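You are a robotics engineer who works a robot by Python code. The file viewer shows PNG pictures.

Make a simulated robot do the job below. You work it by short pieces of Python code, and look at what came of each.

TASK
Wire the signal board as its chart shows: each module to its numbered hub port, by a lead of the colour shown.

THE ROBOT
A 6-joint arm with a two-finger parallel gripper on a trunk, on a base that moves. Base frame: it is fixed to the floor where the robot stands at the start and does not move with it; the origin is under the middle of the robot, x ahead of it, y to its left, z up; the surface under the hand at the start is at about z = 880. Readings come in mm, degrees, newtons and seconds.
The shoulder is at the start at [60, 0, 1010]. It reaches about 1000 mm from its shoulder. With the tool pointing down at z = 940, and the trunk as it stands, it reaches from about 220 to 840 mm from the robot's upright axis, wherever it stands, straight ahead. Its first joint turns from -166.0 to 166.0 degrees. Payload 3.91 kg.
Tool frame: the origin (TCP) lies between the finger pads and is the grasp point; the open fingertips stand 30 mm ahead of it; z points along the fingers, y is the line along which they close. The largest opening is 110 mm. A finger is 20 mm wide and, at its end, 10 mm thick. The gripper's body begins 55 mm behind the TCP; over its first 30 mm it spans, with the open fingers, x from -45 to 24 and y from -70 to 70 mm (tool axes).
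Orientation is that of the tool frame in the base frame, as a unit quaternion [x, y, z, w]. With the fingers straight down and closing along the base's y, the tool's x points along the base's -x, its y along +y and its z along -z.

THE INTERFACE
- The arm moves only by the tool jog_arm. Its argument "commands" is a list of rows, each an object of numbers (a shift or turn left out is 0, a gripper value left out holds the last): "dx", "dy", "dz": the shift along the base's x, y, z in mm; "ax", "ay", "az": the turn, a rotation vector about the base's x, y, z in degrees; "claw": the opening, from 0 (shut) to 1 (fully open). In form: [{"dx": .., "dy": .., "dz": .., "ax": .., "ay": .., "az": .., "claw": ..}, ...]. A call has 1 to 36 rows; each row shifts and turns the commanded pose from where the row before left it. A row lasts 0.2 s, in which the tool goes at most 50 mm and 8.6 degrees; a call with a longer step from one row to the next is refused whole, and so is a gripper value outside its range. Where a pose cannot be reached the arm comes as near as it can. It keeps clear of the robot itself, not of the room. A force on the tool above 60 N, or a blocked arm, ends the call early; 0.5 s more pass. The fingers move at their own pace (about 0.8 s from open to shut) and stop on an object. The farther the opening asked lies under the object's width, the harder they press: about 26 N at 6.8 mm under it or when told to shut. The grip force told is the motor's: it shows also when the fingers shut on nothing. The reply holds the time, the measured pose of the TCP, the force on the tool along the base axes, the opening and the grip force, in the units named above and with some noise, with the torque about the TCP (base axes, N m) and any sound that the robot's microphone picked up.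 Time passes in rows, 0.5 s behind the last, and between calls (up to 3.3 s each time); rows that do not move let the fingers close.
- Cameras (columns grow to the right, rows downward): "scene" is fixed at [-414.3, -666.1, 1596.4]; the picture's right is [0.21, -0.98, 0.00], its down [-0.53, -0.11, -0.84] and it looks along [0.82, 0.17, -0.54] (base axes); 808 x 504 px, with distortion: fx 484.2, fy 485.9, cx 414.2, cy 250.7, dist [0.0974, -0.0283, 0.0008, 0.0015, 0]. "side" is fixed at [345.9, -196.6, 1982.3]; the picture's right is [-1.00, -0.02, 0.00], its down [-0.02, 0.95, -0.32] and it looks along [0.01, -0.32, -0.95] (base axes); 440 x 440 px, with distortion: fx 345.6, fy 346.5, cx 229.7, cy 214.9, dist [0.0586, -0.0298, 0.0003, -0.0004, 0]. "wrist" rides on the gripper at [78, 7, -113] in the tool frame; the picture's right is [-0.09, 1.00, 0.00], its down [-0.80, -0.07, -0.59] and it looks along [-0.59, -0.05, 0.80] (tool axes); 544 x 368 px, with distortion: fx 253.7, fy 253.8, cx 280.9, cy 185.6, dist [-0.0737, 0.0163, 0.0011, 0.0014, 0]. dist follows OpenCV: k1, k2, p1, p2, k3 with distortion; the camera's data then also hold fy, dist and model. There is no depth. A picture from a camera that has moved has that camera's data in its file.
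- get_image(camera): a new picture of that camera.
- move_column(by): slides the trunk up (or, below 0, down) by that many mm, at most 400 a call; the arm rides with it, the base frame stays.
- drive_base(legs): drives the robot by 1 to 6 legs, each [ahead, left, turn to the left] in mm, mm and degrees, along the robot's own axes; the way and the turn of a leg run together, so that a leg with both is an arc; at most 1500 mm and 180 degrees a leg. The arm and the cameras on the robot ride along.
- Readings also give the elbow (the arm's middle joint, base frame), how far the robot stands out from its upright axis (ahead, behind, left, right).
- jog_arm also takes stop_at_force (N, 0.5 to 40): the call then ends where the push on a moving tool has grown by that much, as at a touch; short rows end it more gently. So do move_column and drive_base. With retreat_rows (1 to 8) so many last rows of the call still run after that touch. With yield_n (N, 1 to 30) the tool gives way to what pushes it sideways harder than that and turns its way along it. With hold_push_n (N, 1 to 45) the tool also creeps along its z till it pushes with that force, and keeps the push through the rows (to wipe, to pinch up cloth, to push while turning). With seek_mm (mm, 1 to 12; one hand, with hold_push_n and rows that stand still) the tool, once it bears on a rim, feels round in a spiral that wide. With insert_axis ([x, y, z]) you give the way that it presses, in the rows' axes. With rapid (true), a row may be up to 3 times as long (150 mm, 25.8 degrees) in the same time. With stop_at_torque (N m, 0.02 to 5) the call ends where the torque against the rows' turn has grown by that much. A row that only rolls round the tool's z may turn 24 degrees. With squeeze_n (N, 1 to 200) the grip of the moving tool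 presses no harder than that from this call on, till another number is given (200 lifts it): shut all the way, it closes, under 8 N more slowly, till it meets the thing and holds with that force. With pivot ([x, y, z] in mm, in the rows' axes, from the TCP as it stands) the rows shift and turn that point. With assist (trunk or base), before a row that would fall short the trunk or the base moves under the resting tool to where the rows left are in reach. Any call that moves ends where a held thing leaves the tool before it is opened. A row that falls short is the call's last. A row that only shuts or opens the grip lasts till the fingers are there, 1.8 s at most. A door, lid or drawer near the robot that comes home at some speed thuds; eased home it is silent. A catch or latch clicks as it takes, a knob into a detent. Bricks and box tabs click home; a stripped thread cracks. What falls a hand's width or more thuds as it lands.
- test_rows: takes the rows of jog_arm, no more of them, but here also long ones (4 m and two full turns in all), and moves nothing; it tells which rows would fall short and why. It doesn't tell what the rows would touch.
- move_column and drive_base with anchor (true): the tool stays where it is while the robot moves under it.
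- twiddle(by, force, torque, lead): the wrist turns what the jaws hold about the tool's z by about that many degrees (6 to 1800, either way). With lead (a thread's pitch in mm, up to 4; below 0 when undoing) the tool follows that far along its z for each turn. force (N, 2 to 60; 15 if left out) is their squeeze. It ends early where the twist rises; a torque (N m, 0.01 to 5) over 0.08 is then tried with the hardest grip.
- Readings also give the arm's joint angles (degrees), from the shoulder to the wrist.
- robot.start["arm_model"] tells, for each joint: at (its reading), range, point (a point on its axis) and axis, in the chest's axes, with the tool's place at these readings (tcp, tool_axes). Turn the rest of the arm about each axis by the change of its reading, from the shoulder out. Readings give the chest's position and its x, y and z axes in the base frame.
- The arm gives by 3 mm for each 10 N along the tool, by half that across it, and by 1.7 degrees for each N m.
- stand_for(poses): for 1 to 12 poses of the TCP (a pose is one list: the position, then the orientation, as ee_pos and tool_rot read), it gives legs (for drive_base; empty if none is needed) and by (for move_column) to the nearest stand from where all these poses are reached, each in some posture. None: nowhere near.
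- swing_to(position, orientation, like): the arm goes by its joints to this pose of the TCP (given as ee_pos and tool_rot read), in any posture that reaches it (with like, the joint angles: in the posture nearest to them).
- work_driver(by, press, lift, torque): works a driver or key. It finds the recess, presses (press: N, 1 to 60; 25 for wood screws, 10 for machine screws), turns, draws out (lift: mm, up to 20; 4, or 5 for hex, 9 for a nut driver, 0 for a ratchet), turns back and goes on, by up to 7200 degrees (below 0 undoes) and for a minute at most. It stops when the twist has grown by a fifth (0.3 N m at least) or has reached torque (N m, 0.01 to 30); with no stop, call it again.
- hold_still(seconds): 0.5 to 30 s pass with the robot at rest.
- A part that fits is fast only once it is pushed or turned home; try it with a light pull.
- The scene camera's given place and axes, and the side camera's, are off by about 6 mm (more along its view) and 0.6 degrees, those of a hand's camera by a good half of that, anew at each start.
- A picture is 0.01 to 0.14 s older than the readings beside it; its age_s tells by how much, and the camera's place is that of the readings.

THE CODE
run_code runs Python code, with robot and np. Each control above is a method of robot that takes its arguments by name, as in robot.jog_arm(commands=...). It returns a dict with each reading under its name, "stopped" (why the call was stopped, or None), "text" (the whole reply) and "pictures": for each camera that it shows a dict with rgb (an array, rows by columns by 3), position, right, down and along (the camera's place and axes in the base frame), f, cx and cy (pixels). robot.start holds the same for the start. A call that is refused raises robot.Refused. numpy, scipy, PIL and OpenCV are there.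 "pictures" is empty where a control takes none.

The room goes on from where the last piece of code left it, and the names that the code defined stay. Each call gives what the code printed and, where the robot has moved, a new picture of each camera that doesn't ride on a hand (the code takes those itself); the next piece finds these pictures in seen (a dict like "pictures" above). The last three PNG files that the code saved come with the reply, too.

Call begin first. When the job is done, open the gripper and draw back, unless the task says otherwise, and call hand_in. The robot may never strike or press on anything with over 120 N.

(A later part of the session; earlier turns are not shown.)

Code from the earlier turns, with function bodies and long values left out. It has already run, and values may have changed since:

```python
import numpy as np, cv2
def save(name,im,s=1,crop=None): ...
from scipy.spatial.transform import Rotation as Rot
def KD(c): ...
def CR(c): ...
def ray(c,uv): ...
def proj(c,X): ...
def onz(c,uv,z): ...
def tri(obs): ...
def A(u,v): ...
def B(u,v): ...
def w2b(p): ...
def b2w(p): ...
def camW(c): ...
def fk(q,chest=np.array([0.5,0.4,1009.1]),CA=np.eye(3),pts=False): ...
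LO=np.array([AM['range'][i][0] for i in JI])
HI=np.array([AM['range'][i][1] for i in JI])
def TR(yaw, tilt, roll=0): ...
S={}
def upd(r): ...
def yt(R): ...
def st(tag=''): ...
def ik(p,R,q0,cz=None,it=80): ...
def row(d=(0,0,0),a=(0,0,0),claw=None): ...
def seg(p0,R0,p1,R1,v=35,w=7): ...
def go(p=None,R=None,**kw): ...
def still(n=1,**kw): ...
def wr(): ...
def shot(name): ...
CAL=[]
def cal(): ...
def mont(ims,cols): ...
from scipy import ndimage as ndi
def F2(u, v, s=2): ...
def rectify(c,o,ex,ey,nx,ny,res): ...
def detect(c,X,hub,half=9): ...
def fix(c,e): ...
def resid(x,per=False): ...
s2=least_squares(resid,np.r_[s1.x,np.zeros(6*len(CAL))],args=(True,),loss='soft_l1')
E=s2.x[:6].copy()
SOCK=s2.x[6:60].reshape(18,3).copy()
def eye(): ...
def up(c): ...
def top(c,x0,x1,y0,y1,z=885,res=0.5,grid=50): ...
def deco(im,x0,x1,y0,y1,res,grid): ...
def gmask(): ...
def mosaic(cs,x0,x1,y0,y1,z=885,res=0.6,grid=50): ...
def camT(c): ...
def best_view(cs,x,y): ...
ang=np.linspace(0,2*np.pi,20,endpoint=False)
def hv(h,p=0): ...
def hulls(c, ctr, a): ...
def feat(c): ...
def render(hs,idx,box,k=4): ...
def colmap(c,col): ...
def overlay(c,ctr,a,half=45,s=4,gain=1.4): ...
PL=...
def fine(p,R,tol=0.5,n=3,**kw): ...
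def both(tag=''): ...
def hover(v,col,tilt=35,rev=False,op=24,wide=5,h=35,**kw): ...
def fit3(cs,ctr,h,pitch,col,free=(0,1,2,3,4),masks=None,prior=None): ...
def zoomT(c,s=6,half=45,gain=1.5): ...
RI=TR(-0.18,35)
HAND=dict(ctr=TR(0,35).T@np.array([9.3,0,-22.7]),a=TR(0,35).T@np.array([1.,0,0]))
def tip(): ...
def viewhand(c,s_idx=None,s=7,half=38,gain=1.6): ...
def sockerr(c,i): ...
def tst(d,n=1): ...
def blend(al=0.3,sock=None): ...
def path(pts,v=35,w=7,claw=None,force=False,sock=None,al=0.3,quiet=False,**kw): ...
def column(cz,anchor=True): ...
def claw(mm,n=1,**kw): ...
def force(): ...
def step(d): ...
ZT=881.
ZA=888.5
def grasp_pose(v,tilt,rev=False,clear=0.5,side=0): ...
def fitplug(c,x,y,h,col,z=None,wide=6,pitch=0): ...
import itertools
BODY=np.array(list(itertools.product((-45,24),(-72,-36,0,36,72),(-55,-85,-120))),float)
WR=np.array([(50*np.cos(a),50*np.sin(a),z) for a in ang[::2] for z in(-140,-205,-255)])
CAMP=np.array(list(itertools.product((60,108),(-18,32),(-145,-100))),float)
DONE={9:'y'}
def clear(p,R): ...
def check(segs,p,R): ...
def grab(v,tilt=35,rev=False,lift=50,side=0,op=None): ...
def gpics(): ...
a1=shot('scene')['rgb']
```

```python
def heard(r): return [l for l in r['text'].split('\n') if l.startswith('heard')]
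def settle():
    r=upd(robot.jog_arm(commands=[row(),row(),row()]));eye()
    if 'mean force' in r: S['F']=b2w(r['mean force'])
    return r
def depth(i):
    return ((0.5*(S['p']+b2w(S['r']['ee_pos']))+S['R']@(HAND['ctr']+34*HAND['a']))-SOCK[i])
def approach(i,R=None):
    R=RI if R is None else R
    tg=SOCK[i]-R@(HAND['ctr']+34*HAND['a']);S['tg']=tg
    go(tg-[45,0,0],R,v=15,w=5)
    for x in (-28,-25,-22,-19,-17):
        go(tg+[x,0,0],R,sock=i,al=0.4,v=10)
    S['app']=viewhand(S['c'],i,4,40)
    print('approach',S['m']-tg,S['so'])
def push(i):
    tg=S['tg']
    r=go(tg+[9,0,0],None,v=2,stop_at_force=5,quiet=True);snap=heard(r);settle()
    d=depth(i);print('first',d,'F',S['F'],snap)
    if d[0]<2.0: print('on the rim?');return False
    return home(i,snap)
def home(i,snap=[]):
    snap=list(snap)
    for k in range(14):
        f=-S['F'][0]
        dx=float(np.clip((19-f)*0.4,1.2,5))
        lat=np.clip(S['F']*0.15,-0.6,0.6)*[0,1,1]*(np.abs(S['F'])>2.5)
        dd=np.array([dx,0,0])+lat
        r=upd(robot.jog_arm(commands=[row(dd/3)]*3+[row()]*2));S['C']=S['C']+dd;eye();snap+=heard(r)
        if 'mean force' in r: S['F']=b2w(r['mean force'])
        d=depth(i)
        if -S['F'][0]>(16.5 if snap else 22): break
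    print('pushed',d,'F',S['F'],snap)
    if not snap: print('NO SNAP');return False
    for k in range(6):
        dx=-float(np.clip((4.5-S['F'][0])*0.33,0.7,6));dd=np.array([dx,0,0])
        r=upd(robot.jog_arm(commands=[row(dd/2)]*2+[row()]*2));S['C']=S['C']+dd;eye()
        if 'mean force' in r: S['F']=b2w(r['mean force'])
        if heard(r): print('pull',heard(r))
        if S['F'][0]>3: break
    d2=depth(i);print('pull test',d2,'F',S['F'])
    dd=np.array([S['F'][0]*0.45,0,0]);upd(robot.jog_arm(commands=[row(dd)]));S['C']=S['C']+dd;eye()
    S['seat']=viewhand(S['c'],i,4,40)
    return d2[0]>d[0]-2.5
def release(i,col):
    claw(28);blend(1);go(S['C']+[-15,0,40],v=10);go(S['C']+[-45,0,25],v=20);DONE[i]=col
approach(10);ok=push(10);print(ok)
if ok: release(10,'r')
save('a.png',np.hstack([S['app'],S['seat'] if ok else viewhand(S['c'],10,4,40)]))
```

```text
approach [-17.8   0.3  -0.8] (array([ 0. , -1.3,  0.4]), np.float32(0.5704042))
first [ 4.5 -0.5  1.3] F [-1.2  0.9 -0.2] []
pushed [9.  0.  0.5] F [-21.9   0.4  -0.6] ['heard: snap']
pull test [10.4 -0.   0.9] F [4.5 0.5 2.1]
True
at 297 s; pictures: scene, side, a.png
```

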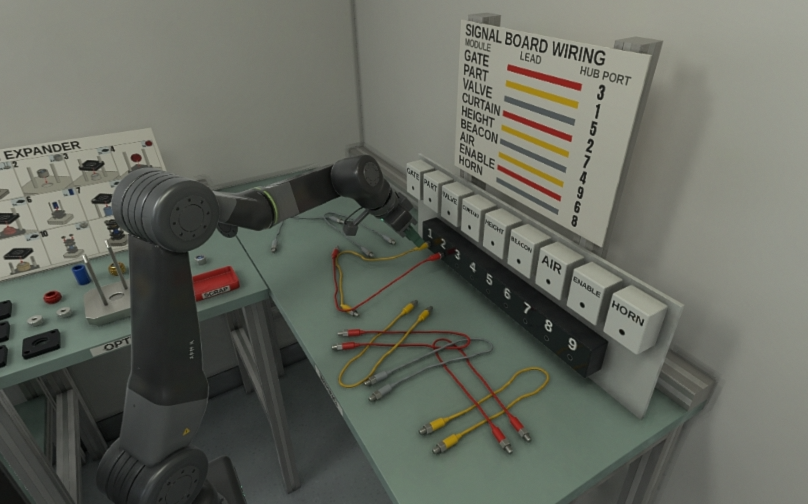

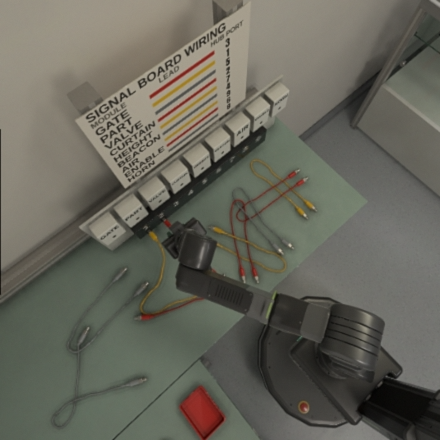

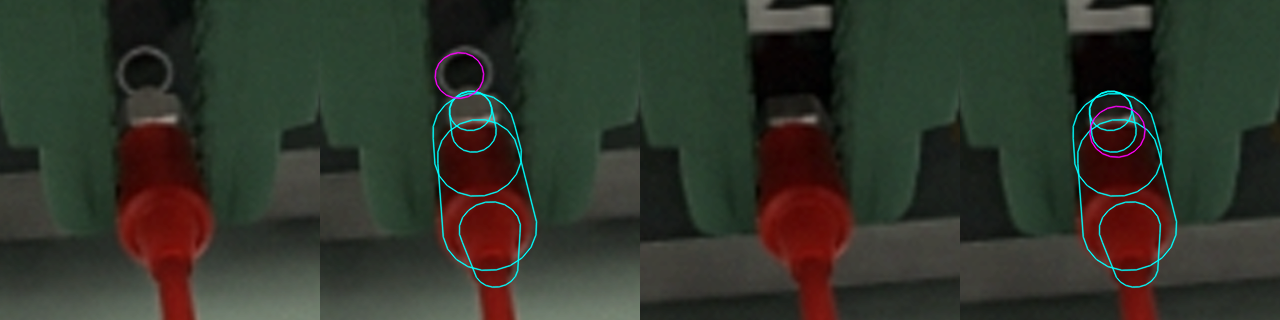

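```python
def survey(pts,z=1060,tilt=0):
    V=[]
    for x,y in pts:
        go([x,y,z],TR(0,tilt),v=48,w=8,claw=1);
        if S['gap']<105: claw(110)
        V.append(S['c'])
    return V
go([620,60,1060],TR(0,20));column(950)
V=survey([(640,100),(600,300),(470,300),(470,100),(470,-130),(620,-130)])
save('a.png',mosaic(V,380,800,-300,560,res=0.65))
```

```text
at 309 s; pictures: scene, side, a.png
```

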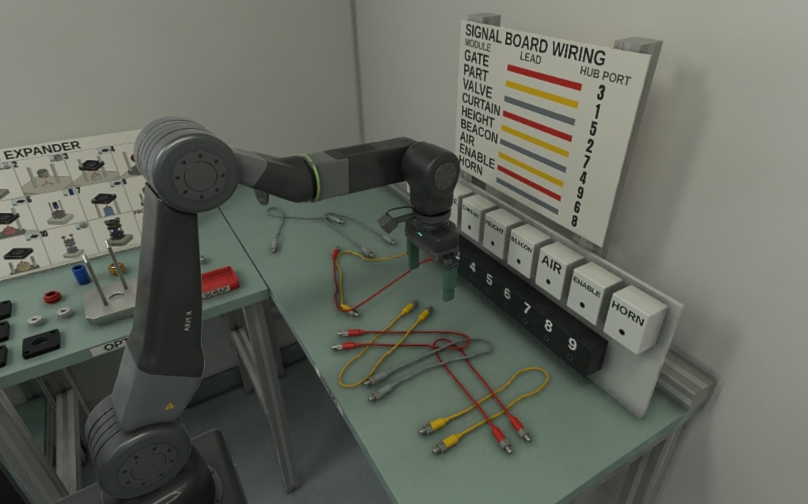

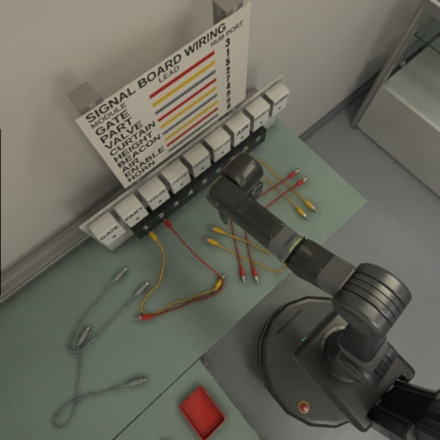

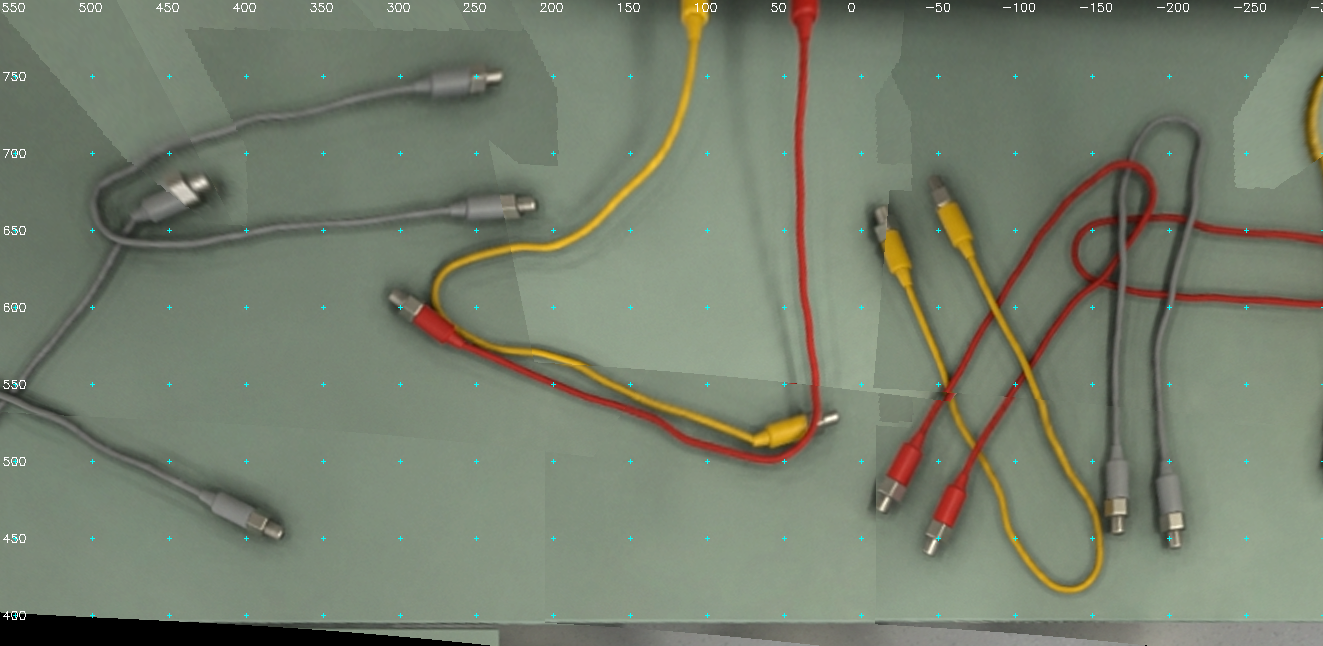

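```python
def pinch(x,y,yaw,op=16,tilt=0):
    R=TR(yaw,tilt);t=np.radians(tilt);z=ZT+28*np.cos(t)+10*np.sin(t)
    go([x,y,z+90],R,v=45,w=8,claw=op/110);go([x,y,z+30],R,al=0.4)
    S['im']=top(S['c'],x-50,x+50,y-50,y+50,883,0.3,20)
    go([x,y,z+15],R,al=0.4)
    r=go([x,y,z-3],R,v=3,stop_at_force=3,quiet=True);print('down',S['p']-[x,y,z],bool(r['stopped']))
    go(S['C']+[0,0,0.5],R);claw(0);still(2);st('pinch')
def letgo(op=22,up_=80):
    claw(op);go(S['C']+[0,0,up_],v=25)
def over(x,y,yaw=0,z=1000,half=90,op=110):
    # near-vertical view of (x,y)
    go(np.array([x,y,z])+hv(yaw)*15,TR(yaw,0),v=48,w=8,claw=op/110)
    return top(S['c'],x-half,x+half,y-half,y+half,ZA,half/250,20 if half<70 else 50)
go([600,100,1060],TR(-30,0),v=45)
pinch(553.5,162,-114,op=14);a=S['im']
go(S['C']+[0,0,15],v=8);go(S['C']+[70,35,0],TR(-120,0),v=10);go(S['C']+[0,0,-12],v=5);letgo()
go([600,130,1060],TR(-60,0))
b=over(590,170,0,1060,150)
save('a.png',mont([a,b],2))
```

```text
down [-0.7 -0.2  6.1] True
pinch t=320 p [552.7 160.7 913.3] ytb [-114.     0.1   -0. ] F [-0.7  0.1  0.4] gap 0.0 grip 19.5 q [-38.  38.  76.   0.  65. 153.] cz 947.8
at 331 s; pictures: scene, side, a.png
```

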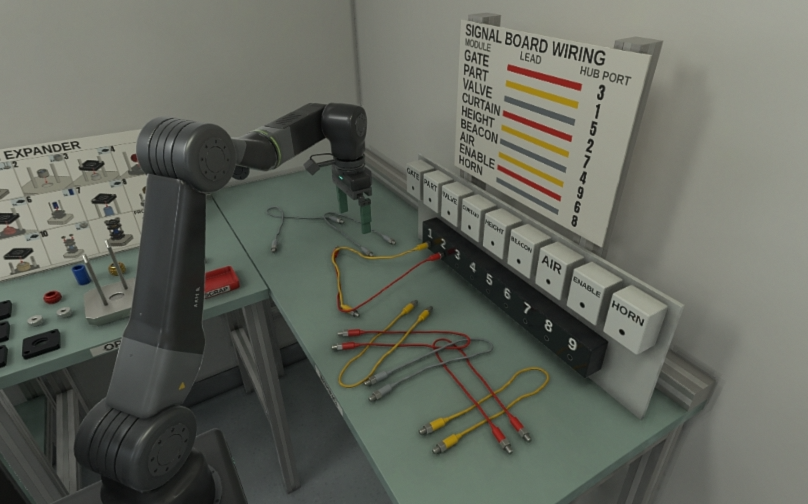

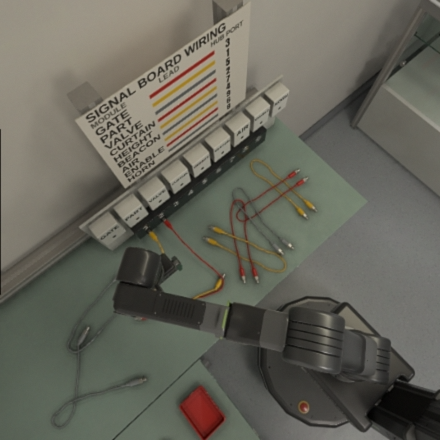

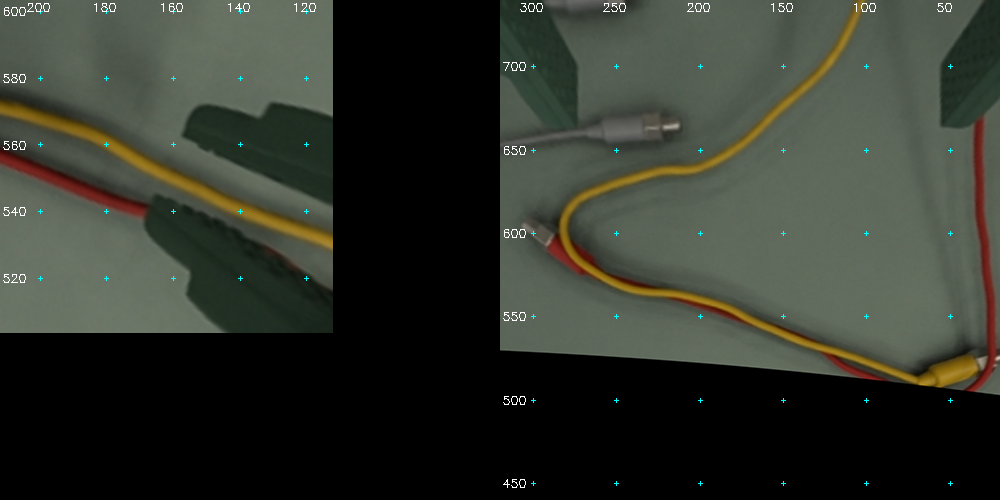

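```python
a=over(520,50,0,980,60);c=S['c']
v=fitplug(c,519,50,-76,'y',wide=4);print(v)
b=over(590,270,0,980,60)
save('a.png',np.hstack([a,b,cv2.resize(overlay(c,(v[0],v[1],ZA),hv(v[2]),50,5),(500,500))]))
```

```text
[516.4  47.7 -71.2]
at 334 s; pictures: scene, side, a.png
```

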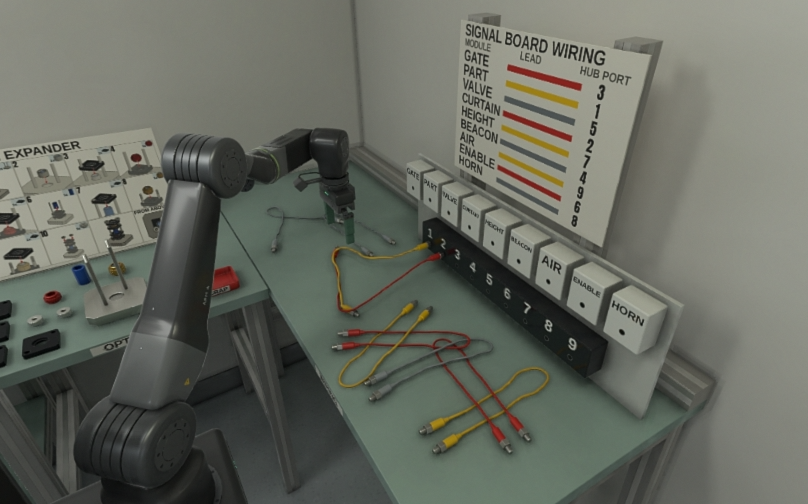

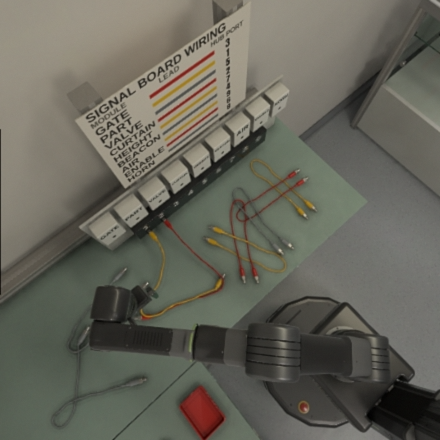

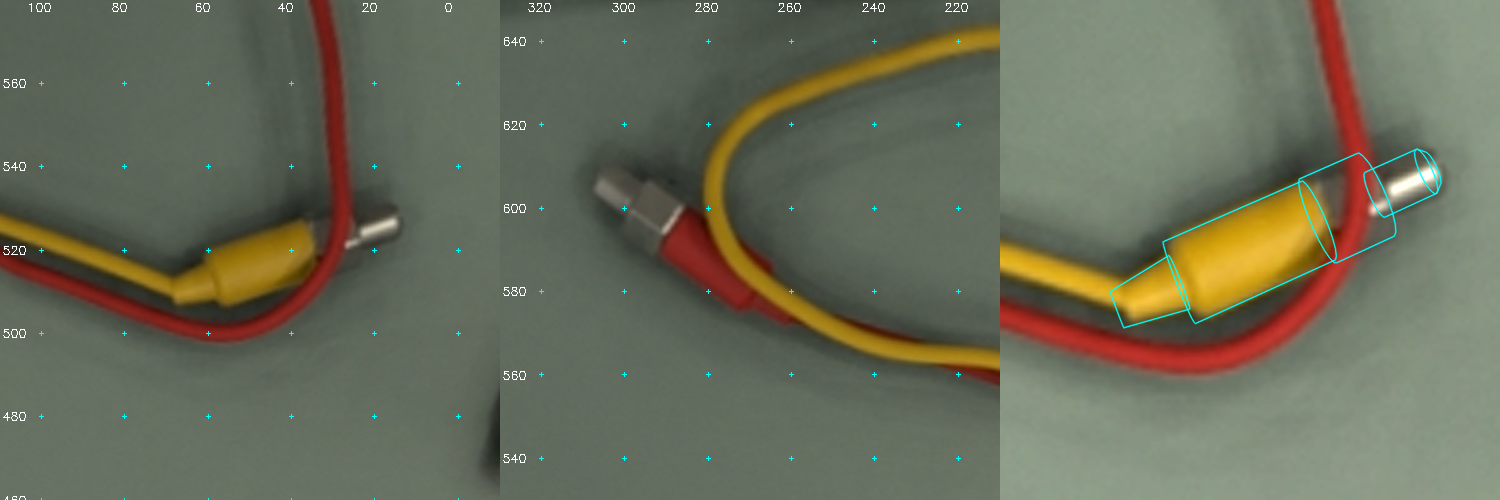

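```python
pinch(619,271,-42,op=18);a=S['im']
if S['gap']>2:
    go(S['C']+[0,0,25],v=8);go([690,305,940],TR(-55,0),v=8);st()
    go([665,290,930],TR(-50,0),v=8);letgo()
b=over(560,170,0,1060,150)
save('a.png',mont([a,b],2))
```

```text
down [ 0.2 -0.5  0.3] True
pinch t=340 p [619.3 270.8 910.1] ytb [-41.8   0.2   0.2] F [ 0.2 -0.8 -0.4] gap 3.4 grip 26.2 q [-42.  53.  51.  -0.  76.  84.] cz 948.8 
Traceback (most recent call last):
  File "code39", line 4, in <module>
    go(S['C']+[0,0,25],v=8);go([690,305,940],TR(-55,0),v=8);st()
                            ~~^^^^^^^^^^^^^^^^^^^^^^^^^^^^^
  File "code5", line 44, in go
    def go(p=None,R=None,**kw): return path([(p,R)],**kw)
                                       ~~~~^^^^^^^^^^^^^^
  File "code28", line 20, in path
    if bad and not force: raise Exception('path bad %s'%bad[:3])
                          ^^^^^^^^^^^^^^^^^^^^^^^^^^^^^^^^^^^^^^
Exception: path bad [(9, array([690., 305., 940.]), array([-40.,  65.,  23.,   0.,  93.,  96.]), np.float64(0.0), 'clear', 2)]
at 341 s; pictures: scene, side
```

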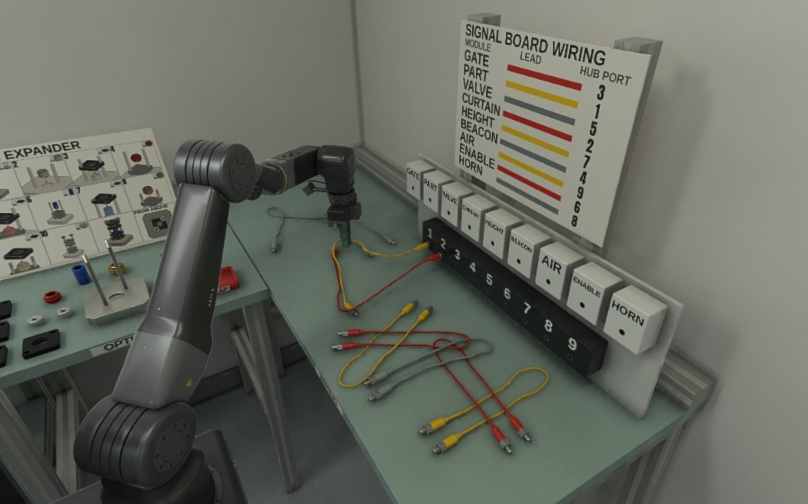

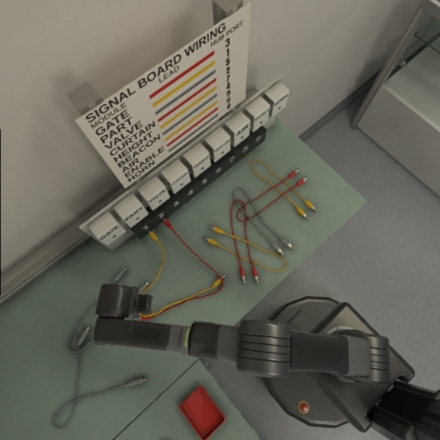

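```python
go([690,305,940],TR(-25,5),v=8,stop_at_force=4);st()
go([670,285,930],TR(-30,0),v=8);letgo()
b=over(540,170,0,1060,150)
save('a.png',b,1.3)
```

```text
t=345 p [690.  305.5 940.3] ytb [-25.1   5.    0. ] F [0.1 0.  0. ] gap 3.4 grip 25.8 q [-42.  63.  27.  -5.  88.  67.] cz 948.8
at 349 s; pictures: scene, side, a.png
```

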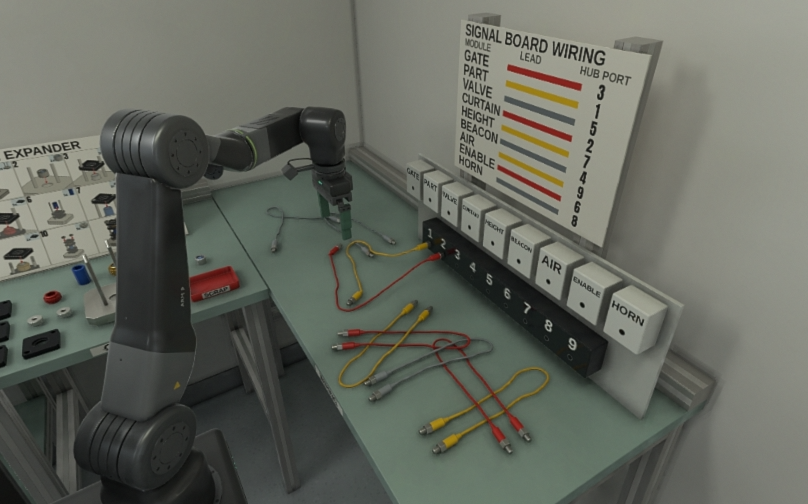

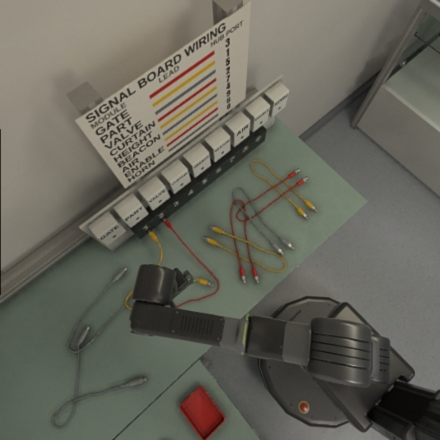

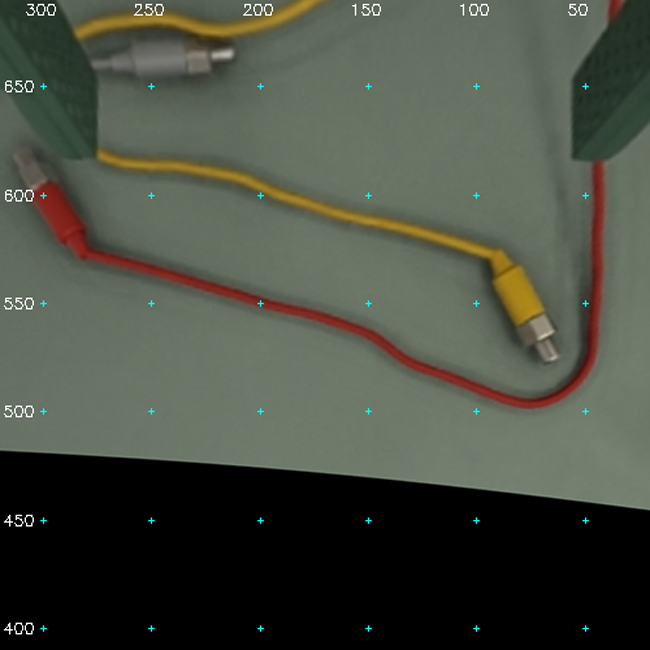

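```python
def lookplug(x,y,h,col,z=985,wide=6,yaw=0):
    go(np.array([x,y,z])+hv(yaw)*20,TR(yaw,0),v=48,w=8,claw=0.6)
    c=S['c'];v=fitplug(c,x,y,h,col,wide=wide);print('plug',v)
    return v,overlay(c,(v[0],v[1],ZA),hv(v[2]),50,4)
def feas(v,tilt=35,dy=(0,)):
    for d in dy:
      for cz in (950,1100):
        p,R=grasp_pose((v[0],v[1],v[2]+d),tilt)
        q,e=ik(p,R,[-20,45,70,0,70,-v[2]+20],cz);q[5]=(q[5]+180)%360-180
        print(d,cz,np.round(q),round(e,1))
v,im=lookplug(555,81,-153,'y');feas(v,dy=(0,10,20))
save('a.png',im)
```

```text
plug [ 554.3   82.3 -152.2]
0 950 [ -30.   52.   59.    2.  104. -177.] 0.0
0 1100 [ -30.   64.   62.    2.   89. -178.] 0.0
10 950 [-32.  52.  60.  -3. 103. 175.] 0.0
10 1100 [-32.  64.  63.  -3.  88. 176.] 0.0
20 950 [-34.  51.  62.  -8. 101. 168.] 0.0
20 1100 [-34.  64.  65.  -7.  86. 170.] 0.0
at 351 s; pictures: scene, side, a.png
```

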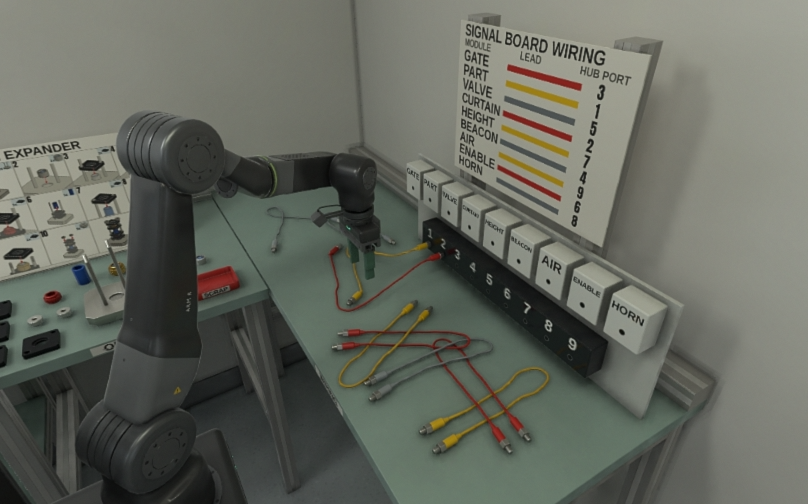

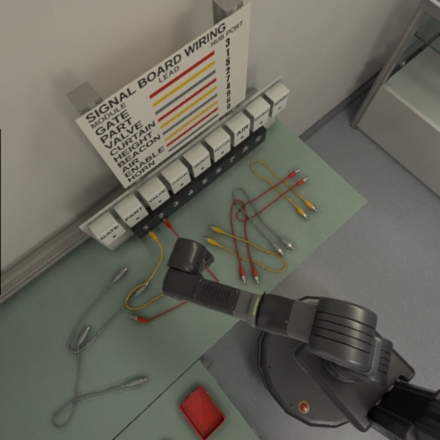

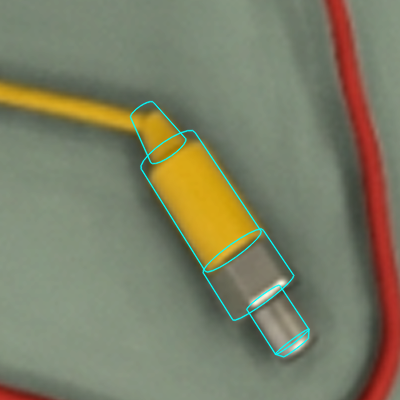

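```python
def turnplug(v,rev,x,y,h,op=24,side=0,lift=12):
    ok=grab(v,0,rev,lift=lift,op=op,side=side)
    if not ok or S['gap']<10: print('grab failed');return False
    yaw0=v[2]+(180 if rev else 0);dh=h-v[2];z=S['C'][2];p0=S['C'].copy()
    n=int(abs(dh)//80)+1
    path([(p0+(np.array([x,y,z])-p0)*(k+1)/n,TR(yaw0+dh*(k+1)/n,0)) for k in range(n)],v=12,w=6)
    go(S['C']-[0,0,lift+1],v=3,stop_at_force=3,quiet=True);letgo(24,60);return True
turnplug(v,True,590,95,-75)
v,im=lookplug(590,95,-75,'y');save('a.png',im)
```

```text
down [-0.8 -0.7 -0.4] touch
shut t=357 p [554.8  81.3 910. ] ytb [27.9 -0.4 -0.1] F [ 0.1  0.6 -0.2] gap 12.6 grip 26.0 q [-31.  35.  83.  -0.  62.   4.] cz 947.8 
plug [589.6  93.2 -80.5]
at 369 s; pictures: scene, side, a.png
```

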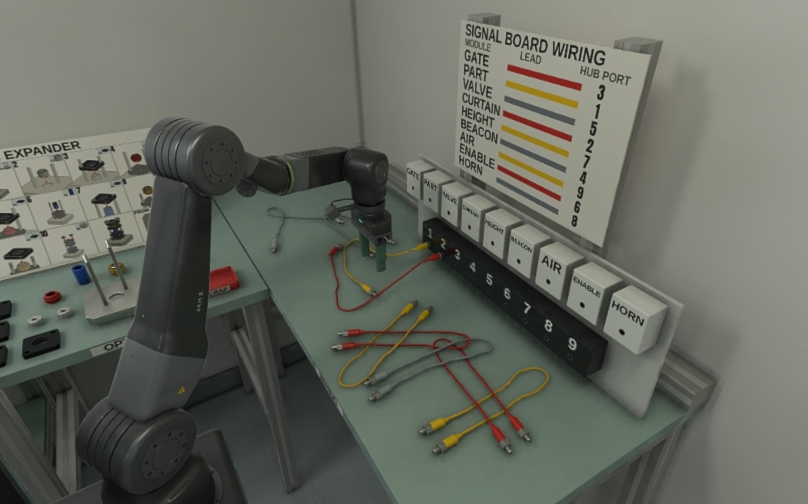

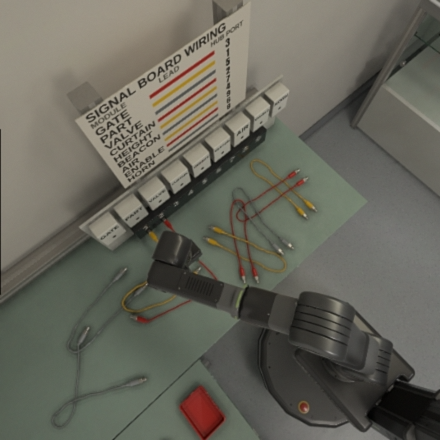

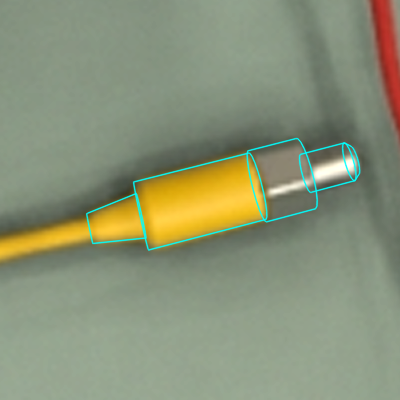

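```python
ok=grab(v,op=26);g=gpics()
path([([600,120,1040],TR(-50,35)),([660,112,1090],RI)],v=15,w=5);column(900)
approach(1);st()
save('a.png',np.vstack([g,mont([S['app'],S['app']*0],2)]))
```

```text
down [-0.5  1.1  0.5] touch
shut t=378 p [588.3 105.6 908.8] ytb [-80.5  34.9  -0.4] F [-0.2 -0.8 -0.3] gap 12.6 grip 26.0 q [-41.  47.  73. -29.  81. 132.] cz 947.8 
approach [-16.8   0.6  -0.9] (array([ 0. , -1.2,  2.1]), np.float32(0.6207756))
 t=390 p [ 719.6  111.  1089. ] ytb [-0.2 35.3  0.2] F [ 0.6 -0.1 -0.3] gap 12.6 grip 25.6 q [-31.  33.  58. -20.  60.  37.] cz 900.9
at 390 s; pictures: scene, side, a.png
```

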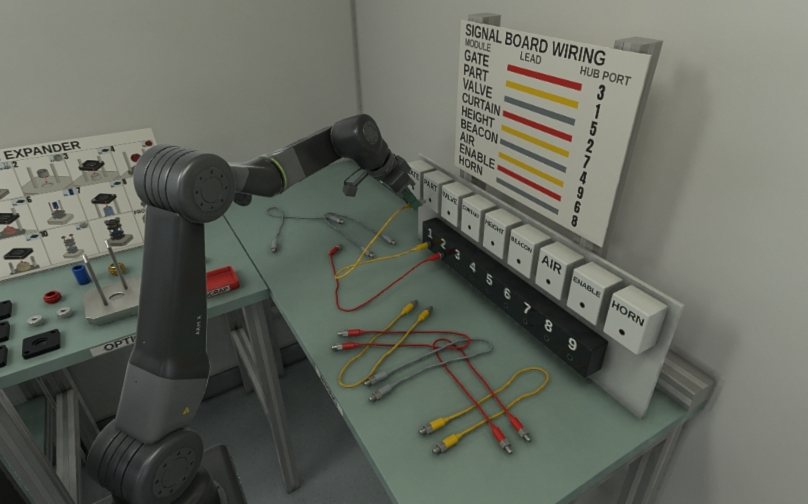

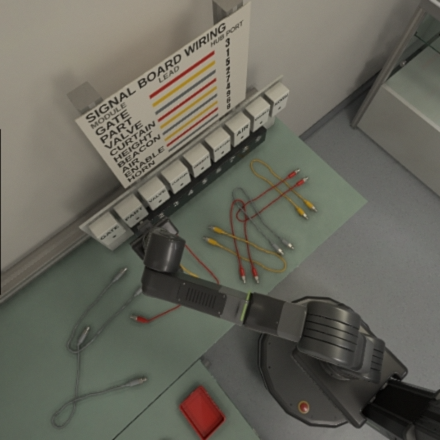

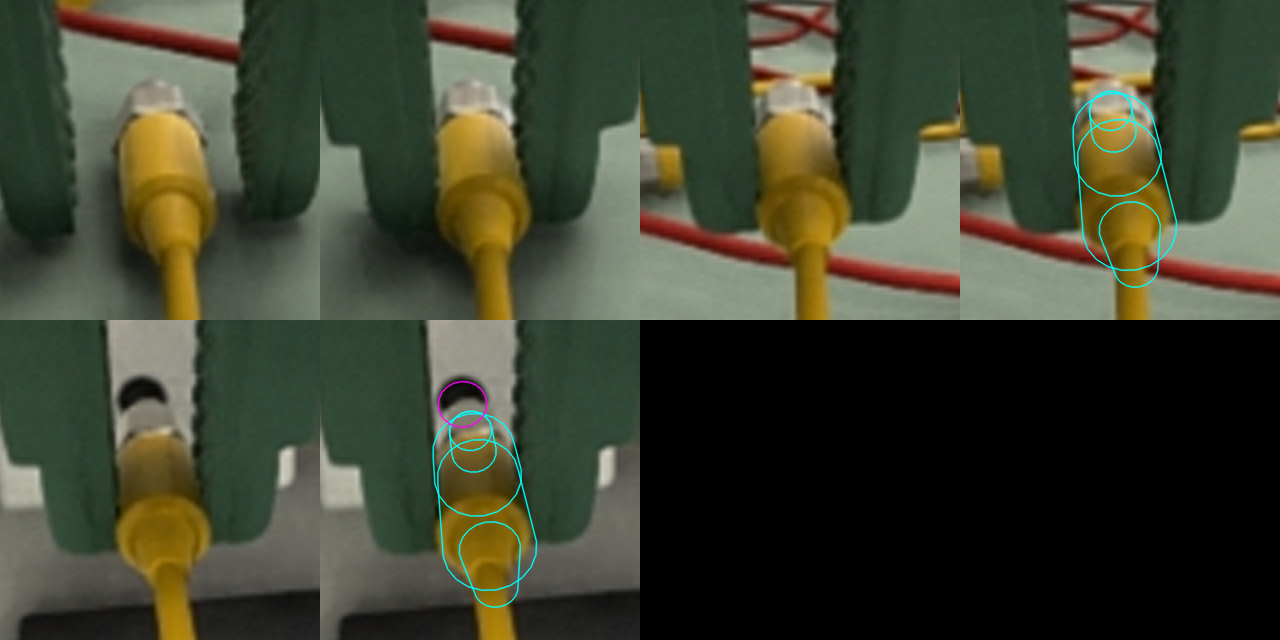

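```python
R35=TR(0,35)
def sethand(fwd,dz,pitch=0):
    HAND['ctr']=R35.T@np.array([fwd,0,dz]);HAND['a']=R35.T@hv(0,pitch);HAND['fd']=(fwd,dz,pitch)
def topedge(c,fwd):
    cT=camT(c);fg=feat(c)[0];d=dict(cT);d['rgb']=fg
    o=R35.T@np.array([fwd+33,0,-19.]);im=rectify(d,o,R35.T@[0,-1,0],R35.T@[0,0,-1],17,161,0.125)
    pr=im.mean(1);z=-19-(np.arange(161)-80)*0.125
    k=np.where(pr<0.5)[0];k=k[k<130]
    return z[k.max()] if len(k) else None
def measure(v):
    c=S['post'];p=0.5*(c['p']+S['pre']['p'])
    fwd=float((np.array(v[:2])-p[:2])@hv(v[2])[:2]);fwd=10+0.7*(fwd-10)
    t=topedge(c,fwd);dz=t-3.7
    print('in hand fwd %.1f dz %.1f (from heights %.1f)'%(fwd,dz,ZA-c['p'][2]))
    if not -25.5<dz<-18: print('ODD');dz=-21.7
    sethand(fwd,dz)
def sockerr(c,i):
    X=SOCK[i];res=0.2;n=111
    im=rectify(c,X,(0,-1,0),(0,0,-1),n,n,res).astype(np.float32)
    g=im[...,0] if i>=9 else im.mean(2)
    th=np.radians(np.arange(-75,76,7.5));o=np.arange(-3.4,3.41,0.1);dy,dz=np.meshgrid(o,o)
    def samp(r):
        yy=dy[...,None]+r*np.sin(th);zz=dz[...,None]+r*np.cos(th)
        return ndi.map_coordinates(g,[55-zz/res,55-yy/res],order=1)
    if i>=9: sc=np.clip(samp(5.2)-samp(3.9),-30,60).mean(-1)+np.clip(samp(5.2)-samp(6.5),-30,60).mean(-1)
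    else: sc=(samp(5.4)-samp(4.4)).mean(-1)
    k=np.unravel_index(sc.argmax(),sc.shape)
    return np.array([0,dy[k],dz[k]]),float(sc.max()/40)
measure(v)
for k in (1,2,4): print([ (sockerr(CAL[k] if 0 else fix(CAL[k],E+s2.x[60+6*k:66+6*k]),j)) for j in ((4,13) if k==1 else (13,) if k==2 else (2,))])
approach(1);a=S['app']
ok=push(1);print(ok)
if ok: release(1,'y')
save('a.png',np.hstack([a,S['seat'] if ok else viewhand(S['c'],1,4,40)]))
```

```text
in hand fwd 11.3 dz -20.1 (from heights -20.3)
[(array([0., 0., 0.]), 1.5800409317016602), (array([ 0. ,  0. , -0.4]), 1.015812635421753)]
[(array([ 0. , -0.1, -0.3]), 1.1075608730316162)]
[(array([0. , 0. , 0.1]), 1.3342193365097046)]
approach [-17.8   0.1  -0.1] (array([0. , 2.1, 0.8]), 1.2738430500030518)
first [-3.1 -0.3 -0. ] F [-2.9  0.1 -0.5] []
on the rim?
False
at 398 s; pictures: scene, side, a.png
```

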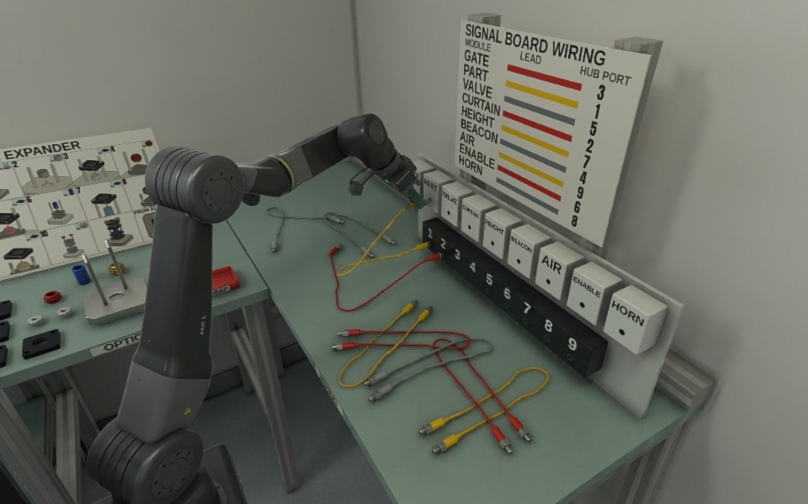

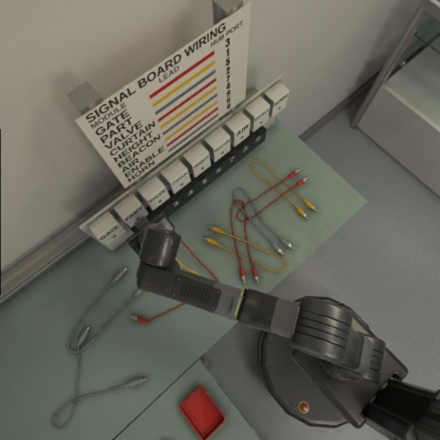

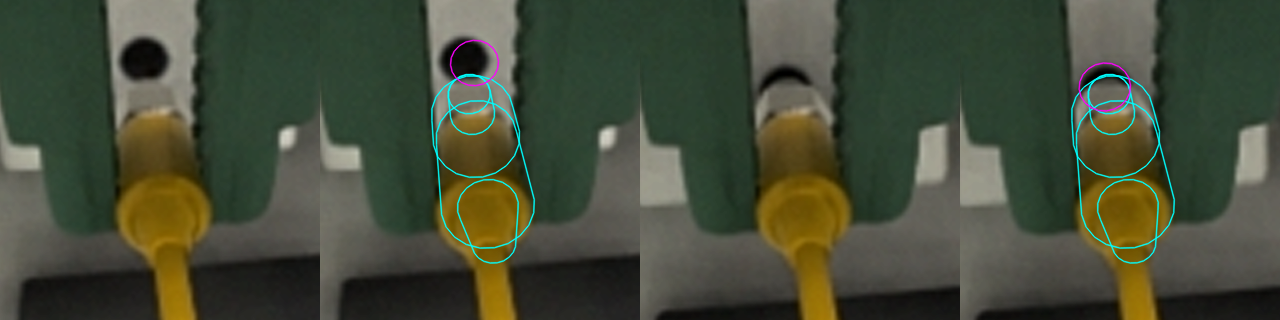

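```python
def measure(v):
    c=S['post'];p=0.5*(c['p']+S['pre']['p'])
    fwd=float((np.array(v[:2])-p[:2])@hv(v[2])[:2])
    t=topedge(c,fwd);dz=t-4.8
    print('in hand fwd %.1f dz %.1f (from heights %.1f)'%(fwd,dz,ZA-c['p'][2]))
    if not -25.5<dz<-18.5: print('ODD');dz=-22
    sethand(fwd,dz)
def push(i):
    tg=S['tg']
    r=go(tg+[9,0,0],None,v=2,stop_at_force=5,quiet=True);snap=heard(r);settle()
    d=depth(i);S['d1']=d;print('first',d,'F',S['F'],snap)
    if d[0]<1.8: print('on the rim?');return False
    return home(i,snap)
go(S['C']-[12,0,0],v=4)
sethand(14,-22.5)
approach(1);a=S['app']
ok=push(1);print(ok)
if ok: release(1,'y')
save('a.png',np.hstack([a,S['seat'] if ok else viewhand(S['c'],1,4,40)]))
```

```text
approach [-16.8  -0.6   1. ] (array([ 0. ,  0.3, -0.4]), 1.3900202512741089)
first [ 4.9 -0.3 -0.6] F [ 2.5 -1.2  0.1] []
pushed [12.   0.7 -0.1] F [-20.1  -2.3  -0.1] ['heard: snap']
pull test [11.5  0.7  0.1] F [ 4.5 -0.4  2.8]
True
at 418 s; pictures: scene, side, a.png
```

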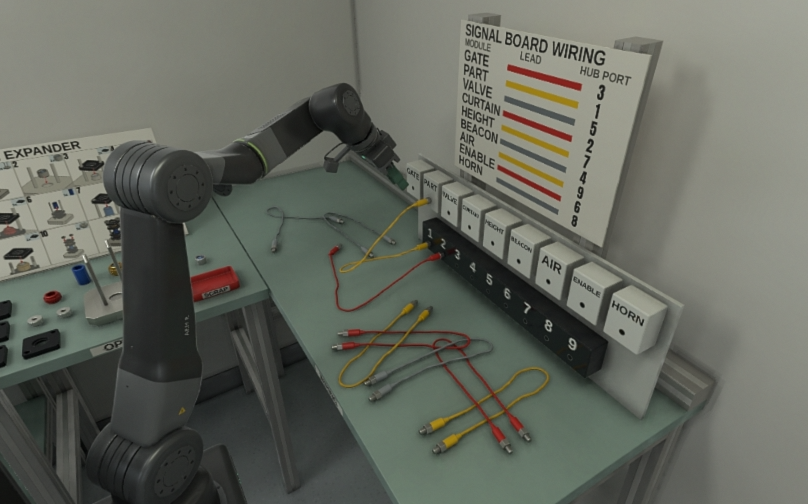

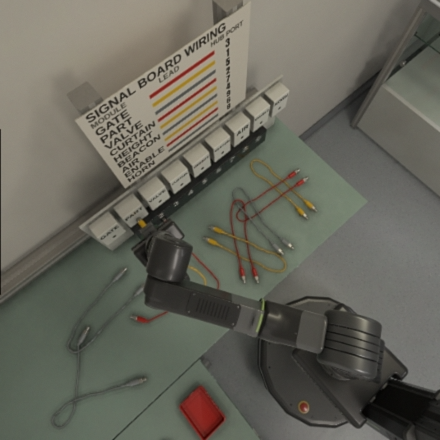

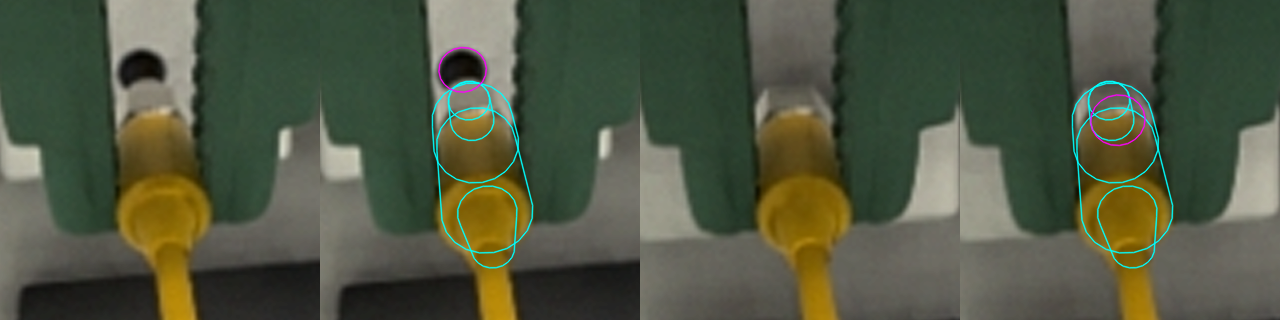

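```python
def spath(pts,v=25,w=6,n=7,**kw):
    # like path, but eased over one pendulum period; at most 36 rows
    p,R=S['C'],S['CR'];segs=[]
    for p1,R1 in pts:
        p1=np.array(p1,float);R1=R if R1 is None else R1
        segs+=seg(p,R,p1,R1,v,w);p,R=p1,R1
    Ps=[S['C']];Rs=[S['CR']]
    for d,a in segs: Ps.append(Ps[-1]+d);Rs.append(Rot.from_rotvec(a,degrees=True).as_matrix()@Rs[-1])
    N=len(segs);assert N+n-1<=36,N
    out=[]
    for k in range(1,N+n):
        idx=np.clip(np.arange(k-n+1,k+1),0,N)
        out.append((np.mean([Ps[j] for j in idx],0),Rot.from_matrix([Rs[j] for j in idx]).mean().as_matrix()))
    return path(out,v=49,w=8.5,**kw)
go([600,-60,1160],TR(0,20),v=45);go([520,-200,1060],TR(0,0),v=45);column(1110)
v,im=lookplug(*PL['G3b'],'g',wide=3)
ok=grab(v,0,True,op=22,lift=40)
spath([([540,-240,1080],TR(0,0)),([590,-270,1220],TR(0,10))],v=18);a1=shot('scene')['rgb']
spath([([540,-215,1340],TR(0,20)),([480,-185,1400],TR(0,30))],v=18);a2=shot('scene')['rgb']
save('a.png',np.hstack([a[150:490,280:600] for a in (a1,a2)]),2)
```

```text
plug [ 475.  -198.5 -173.2]
down [-1.9 -0.1  0.9] touch
shut t=433 p [ 474.1 -200.   909.6] ytb [ 6.8  0.1 -0.2] F [1.8 1.3 2.1] gap 12.4 grip 25.8 q [  2.  43. 109.  -0.  27.  -8.] cz 1109.8
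at 445 s; pictures: scene, side, a.png
```

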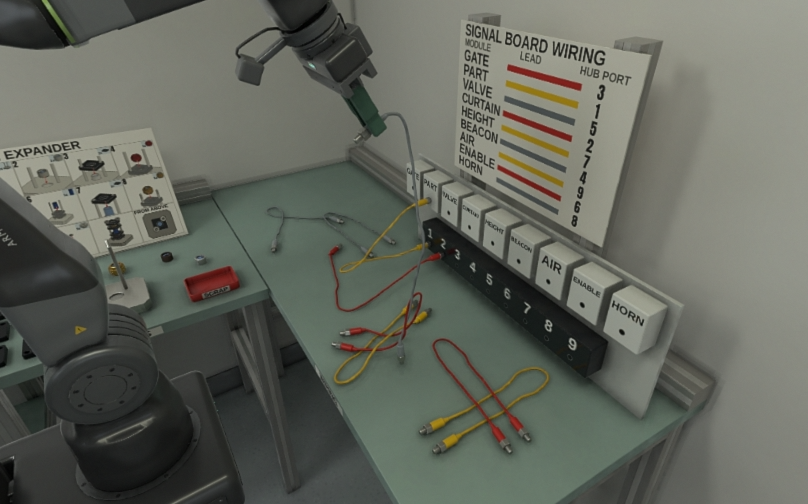

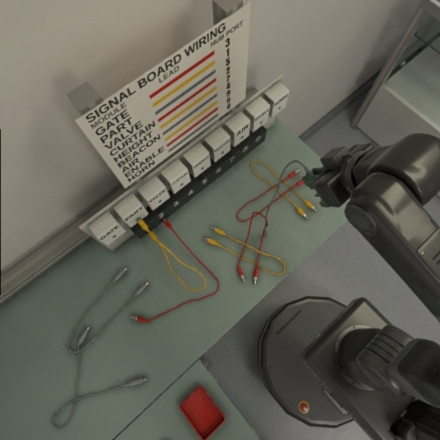

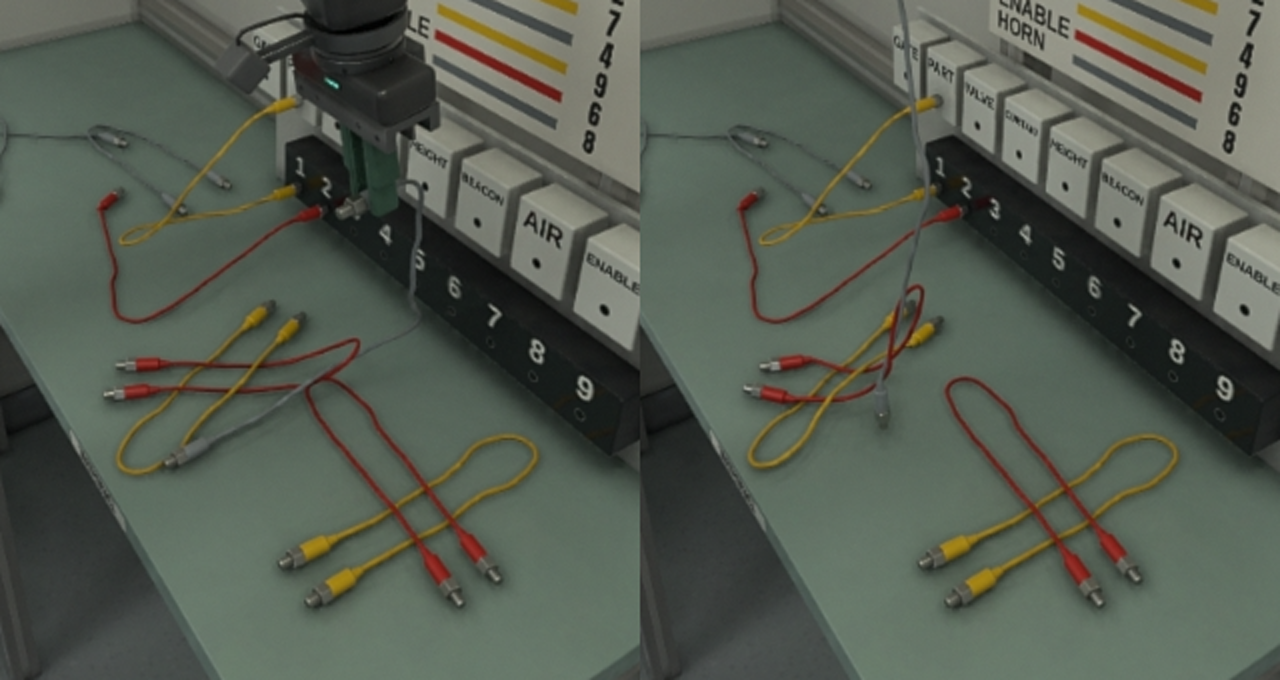

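```python
spath([([590,-240,1400],TR(0,30))],v=12);a1=shot('scene')['rgb']
spath([([610,-240,1480],TR(0,35))],v=10);upd(robot.hold_still(seconds=1));st();a2=shot('scene')['rgb']
save('a.png',np.hstack([a[220:440,320:560] for a in (a1,a2)]),2.7)
```

```text
t=454 p [ 611.  -240.9 1481.2] ytb [ 0.1 34.9 -0. ] F [ 0.3  0.2 -0.5] gap 12.3 grip 25.9 q [ 8. 15. 49.  4. 82. -7.] cz 1109.4
at 455 s; pictures: scene, side, a.png
```

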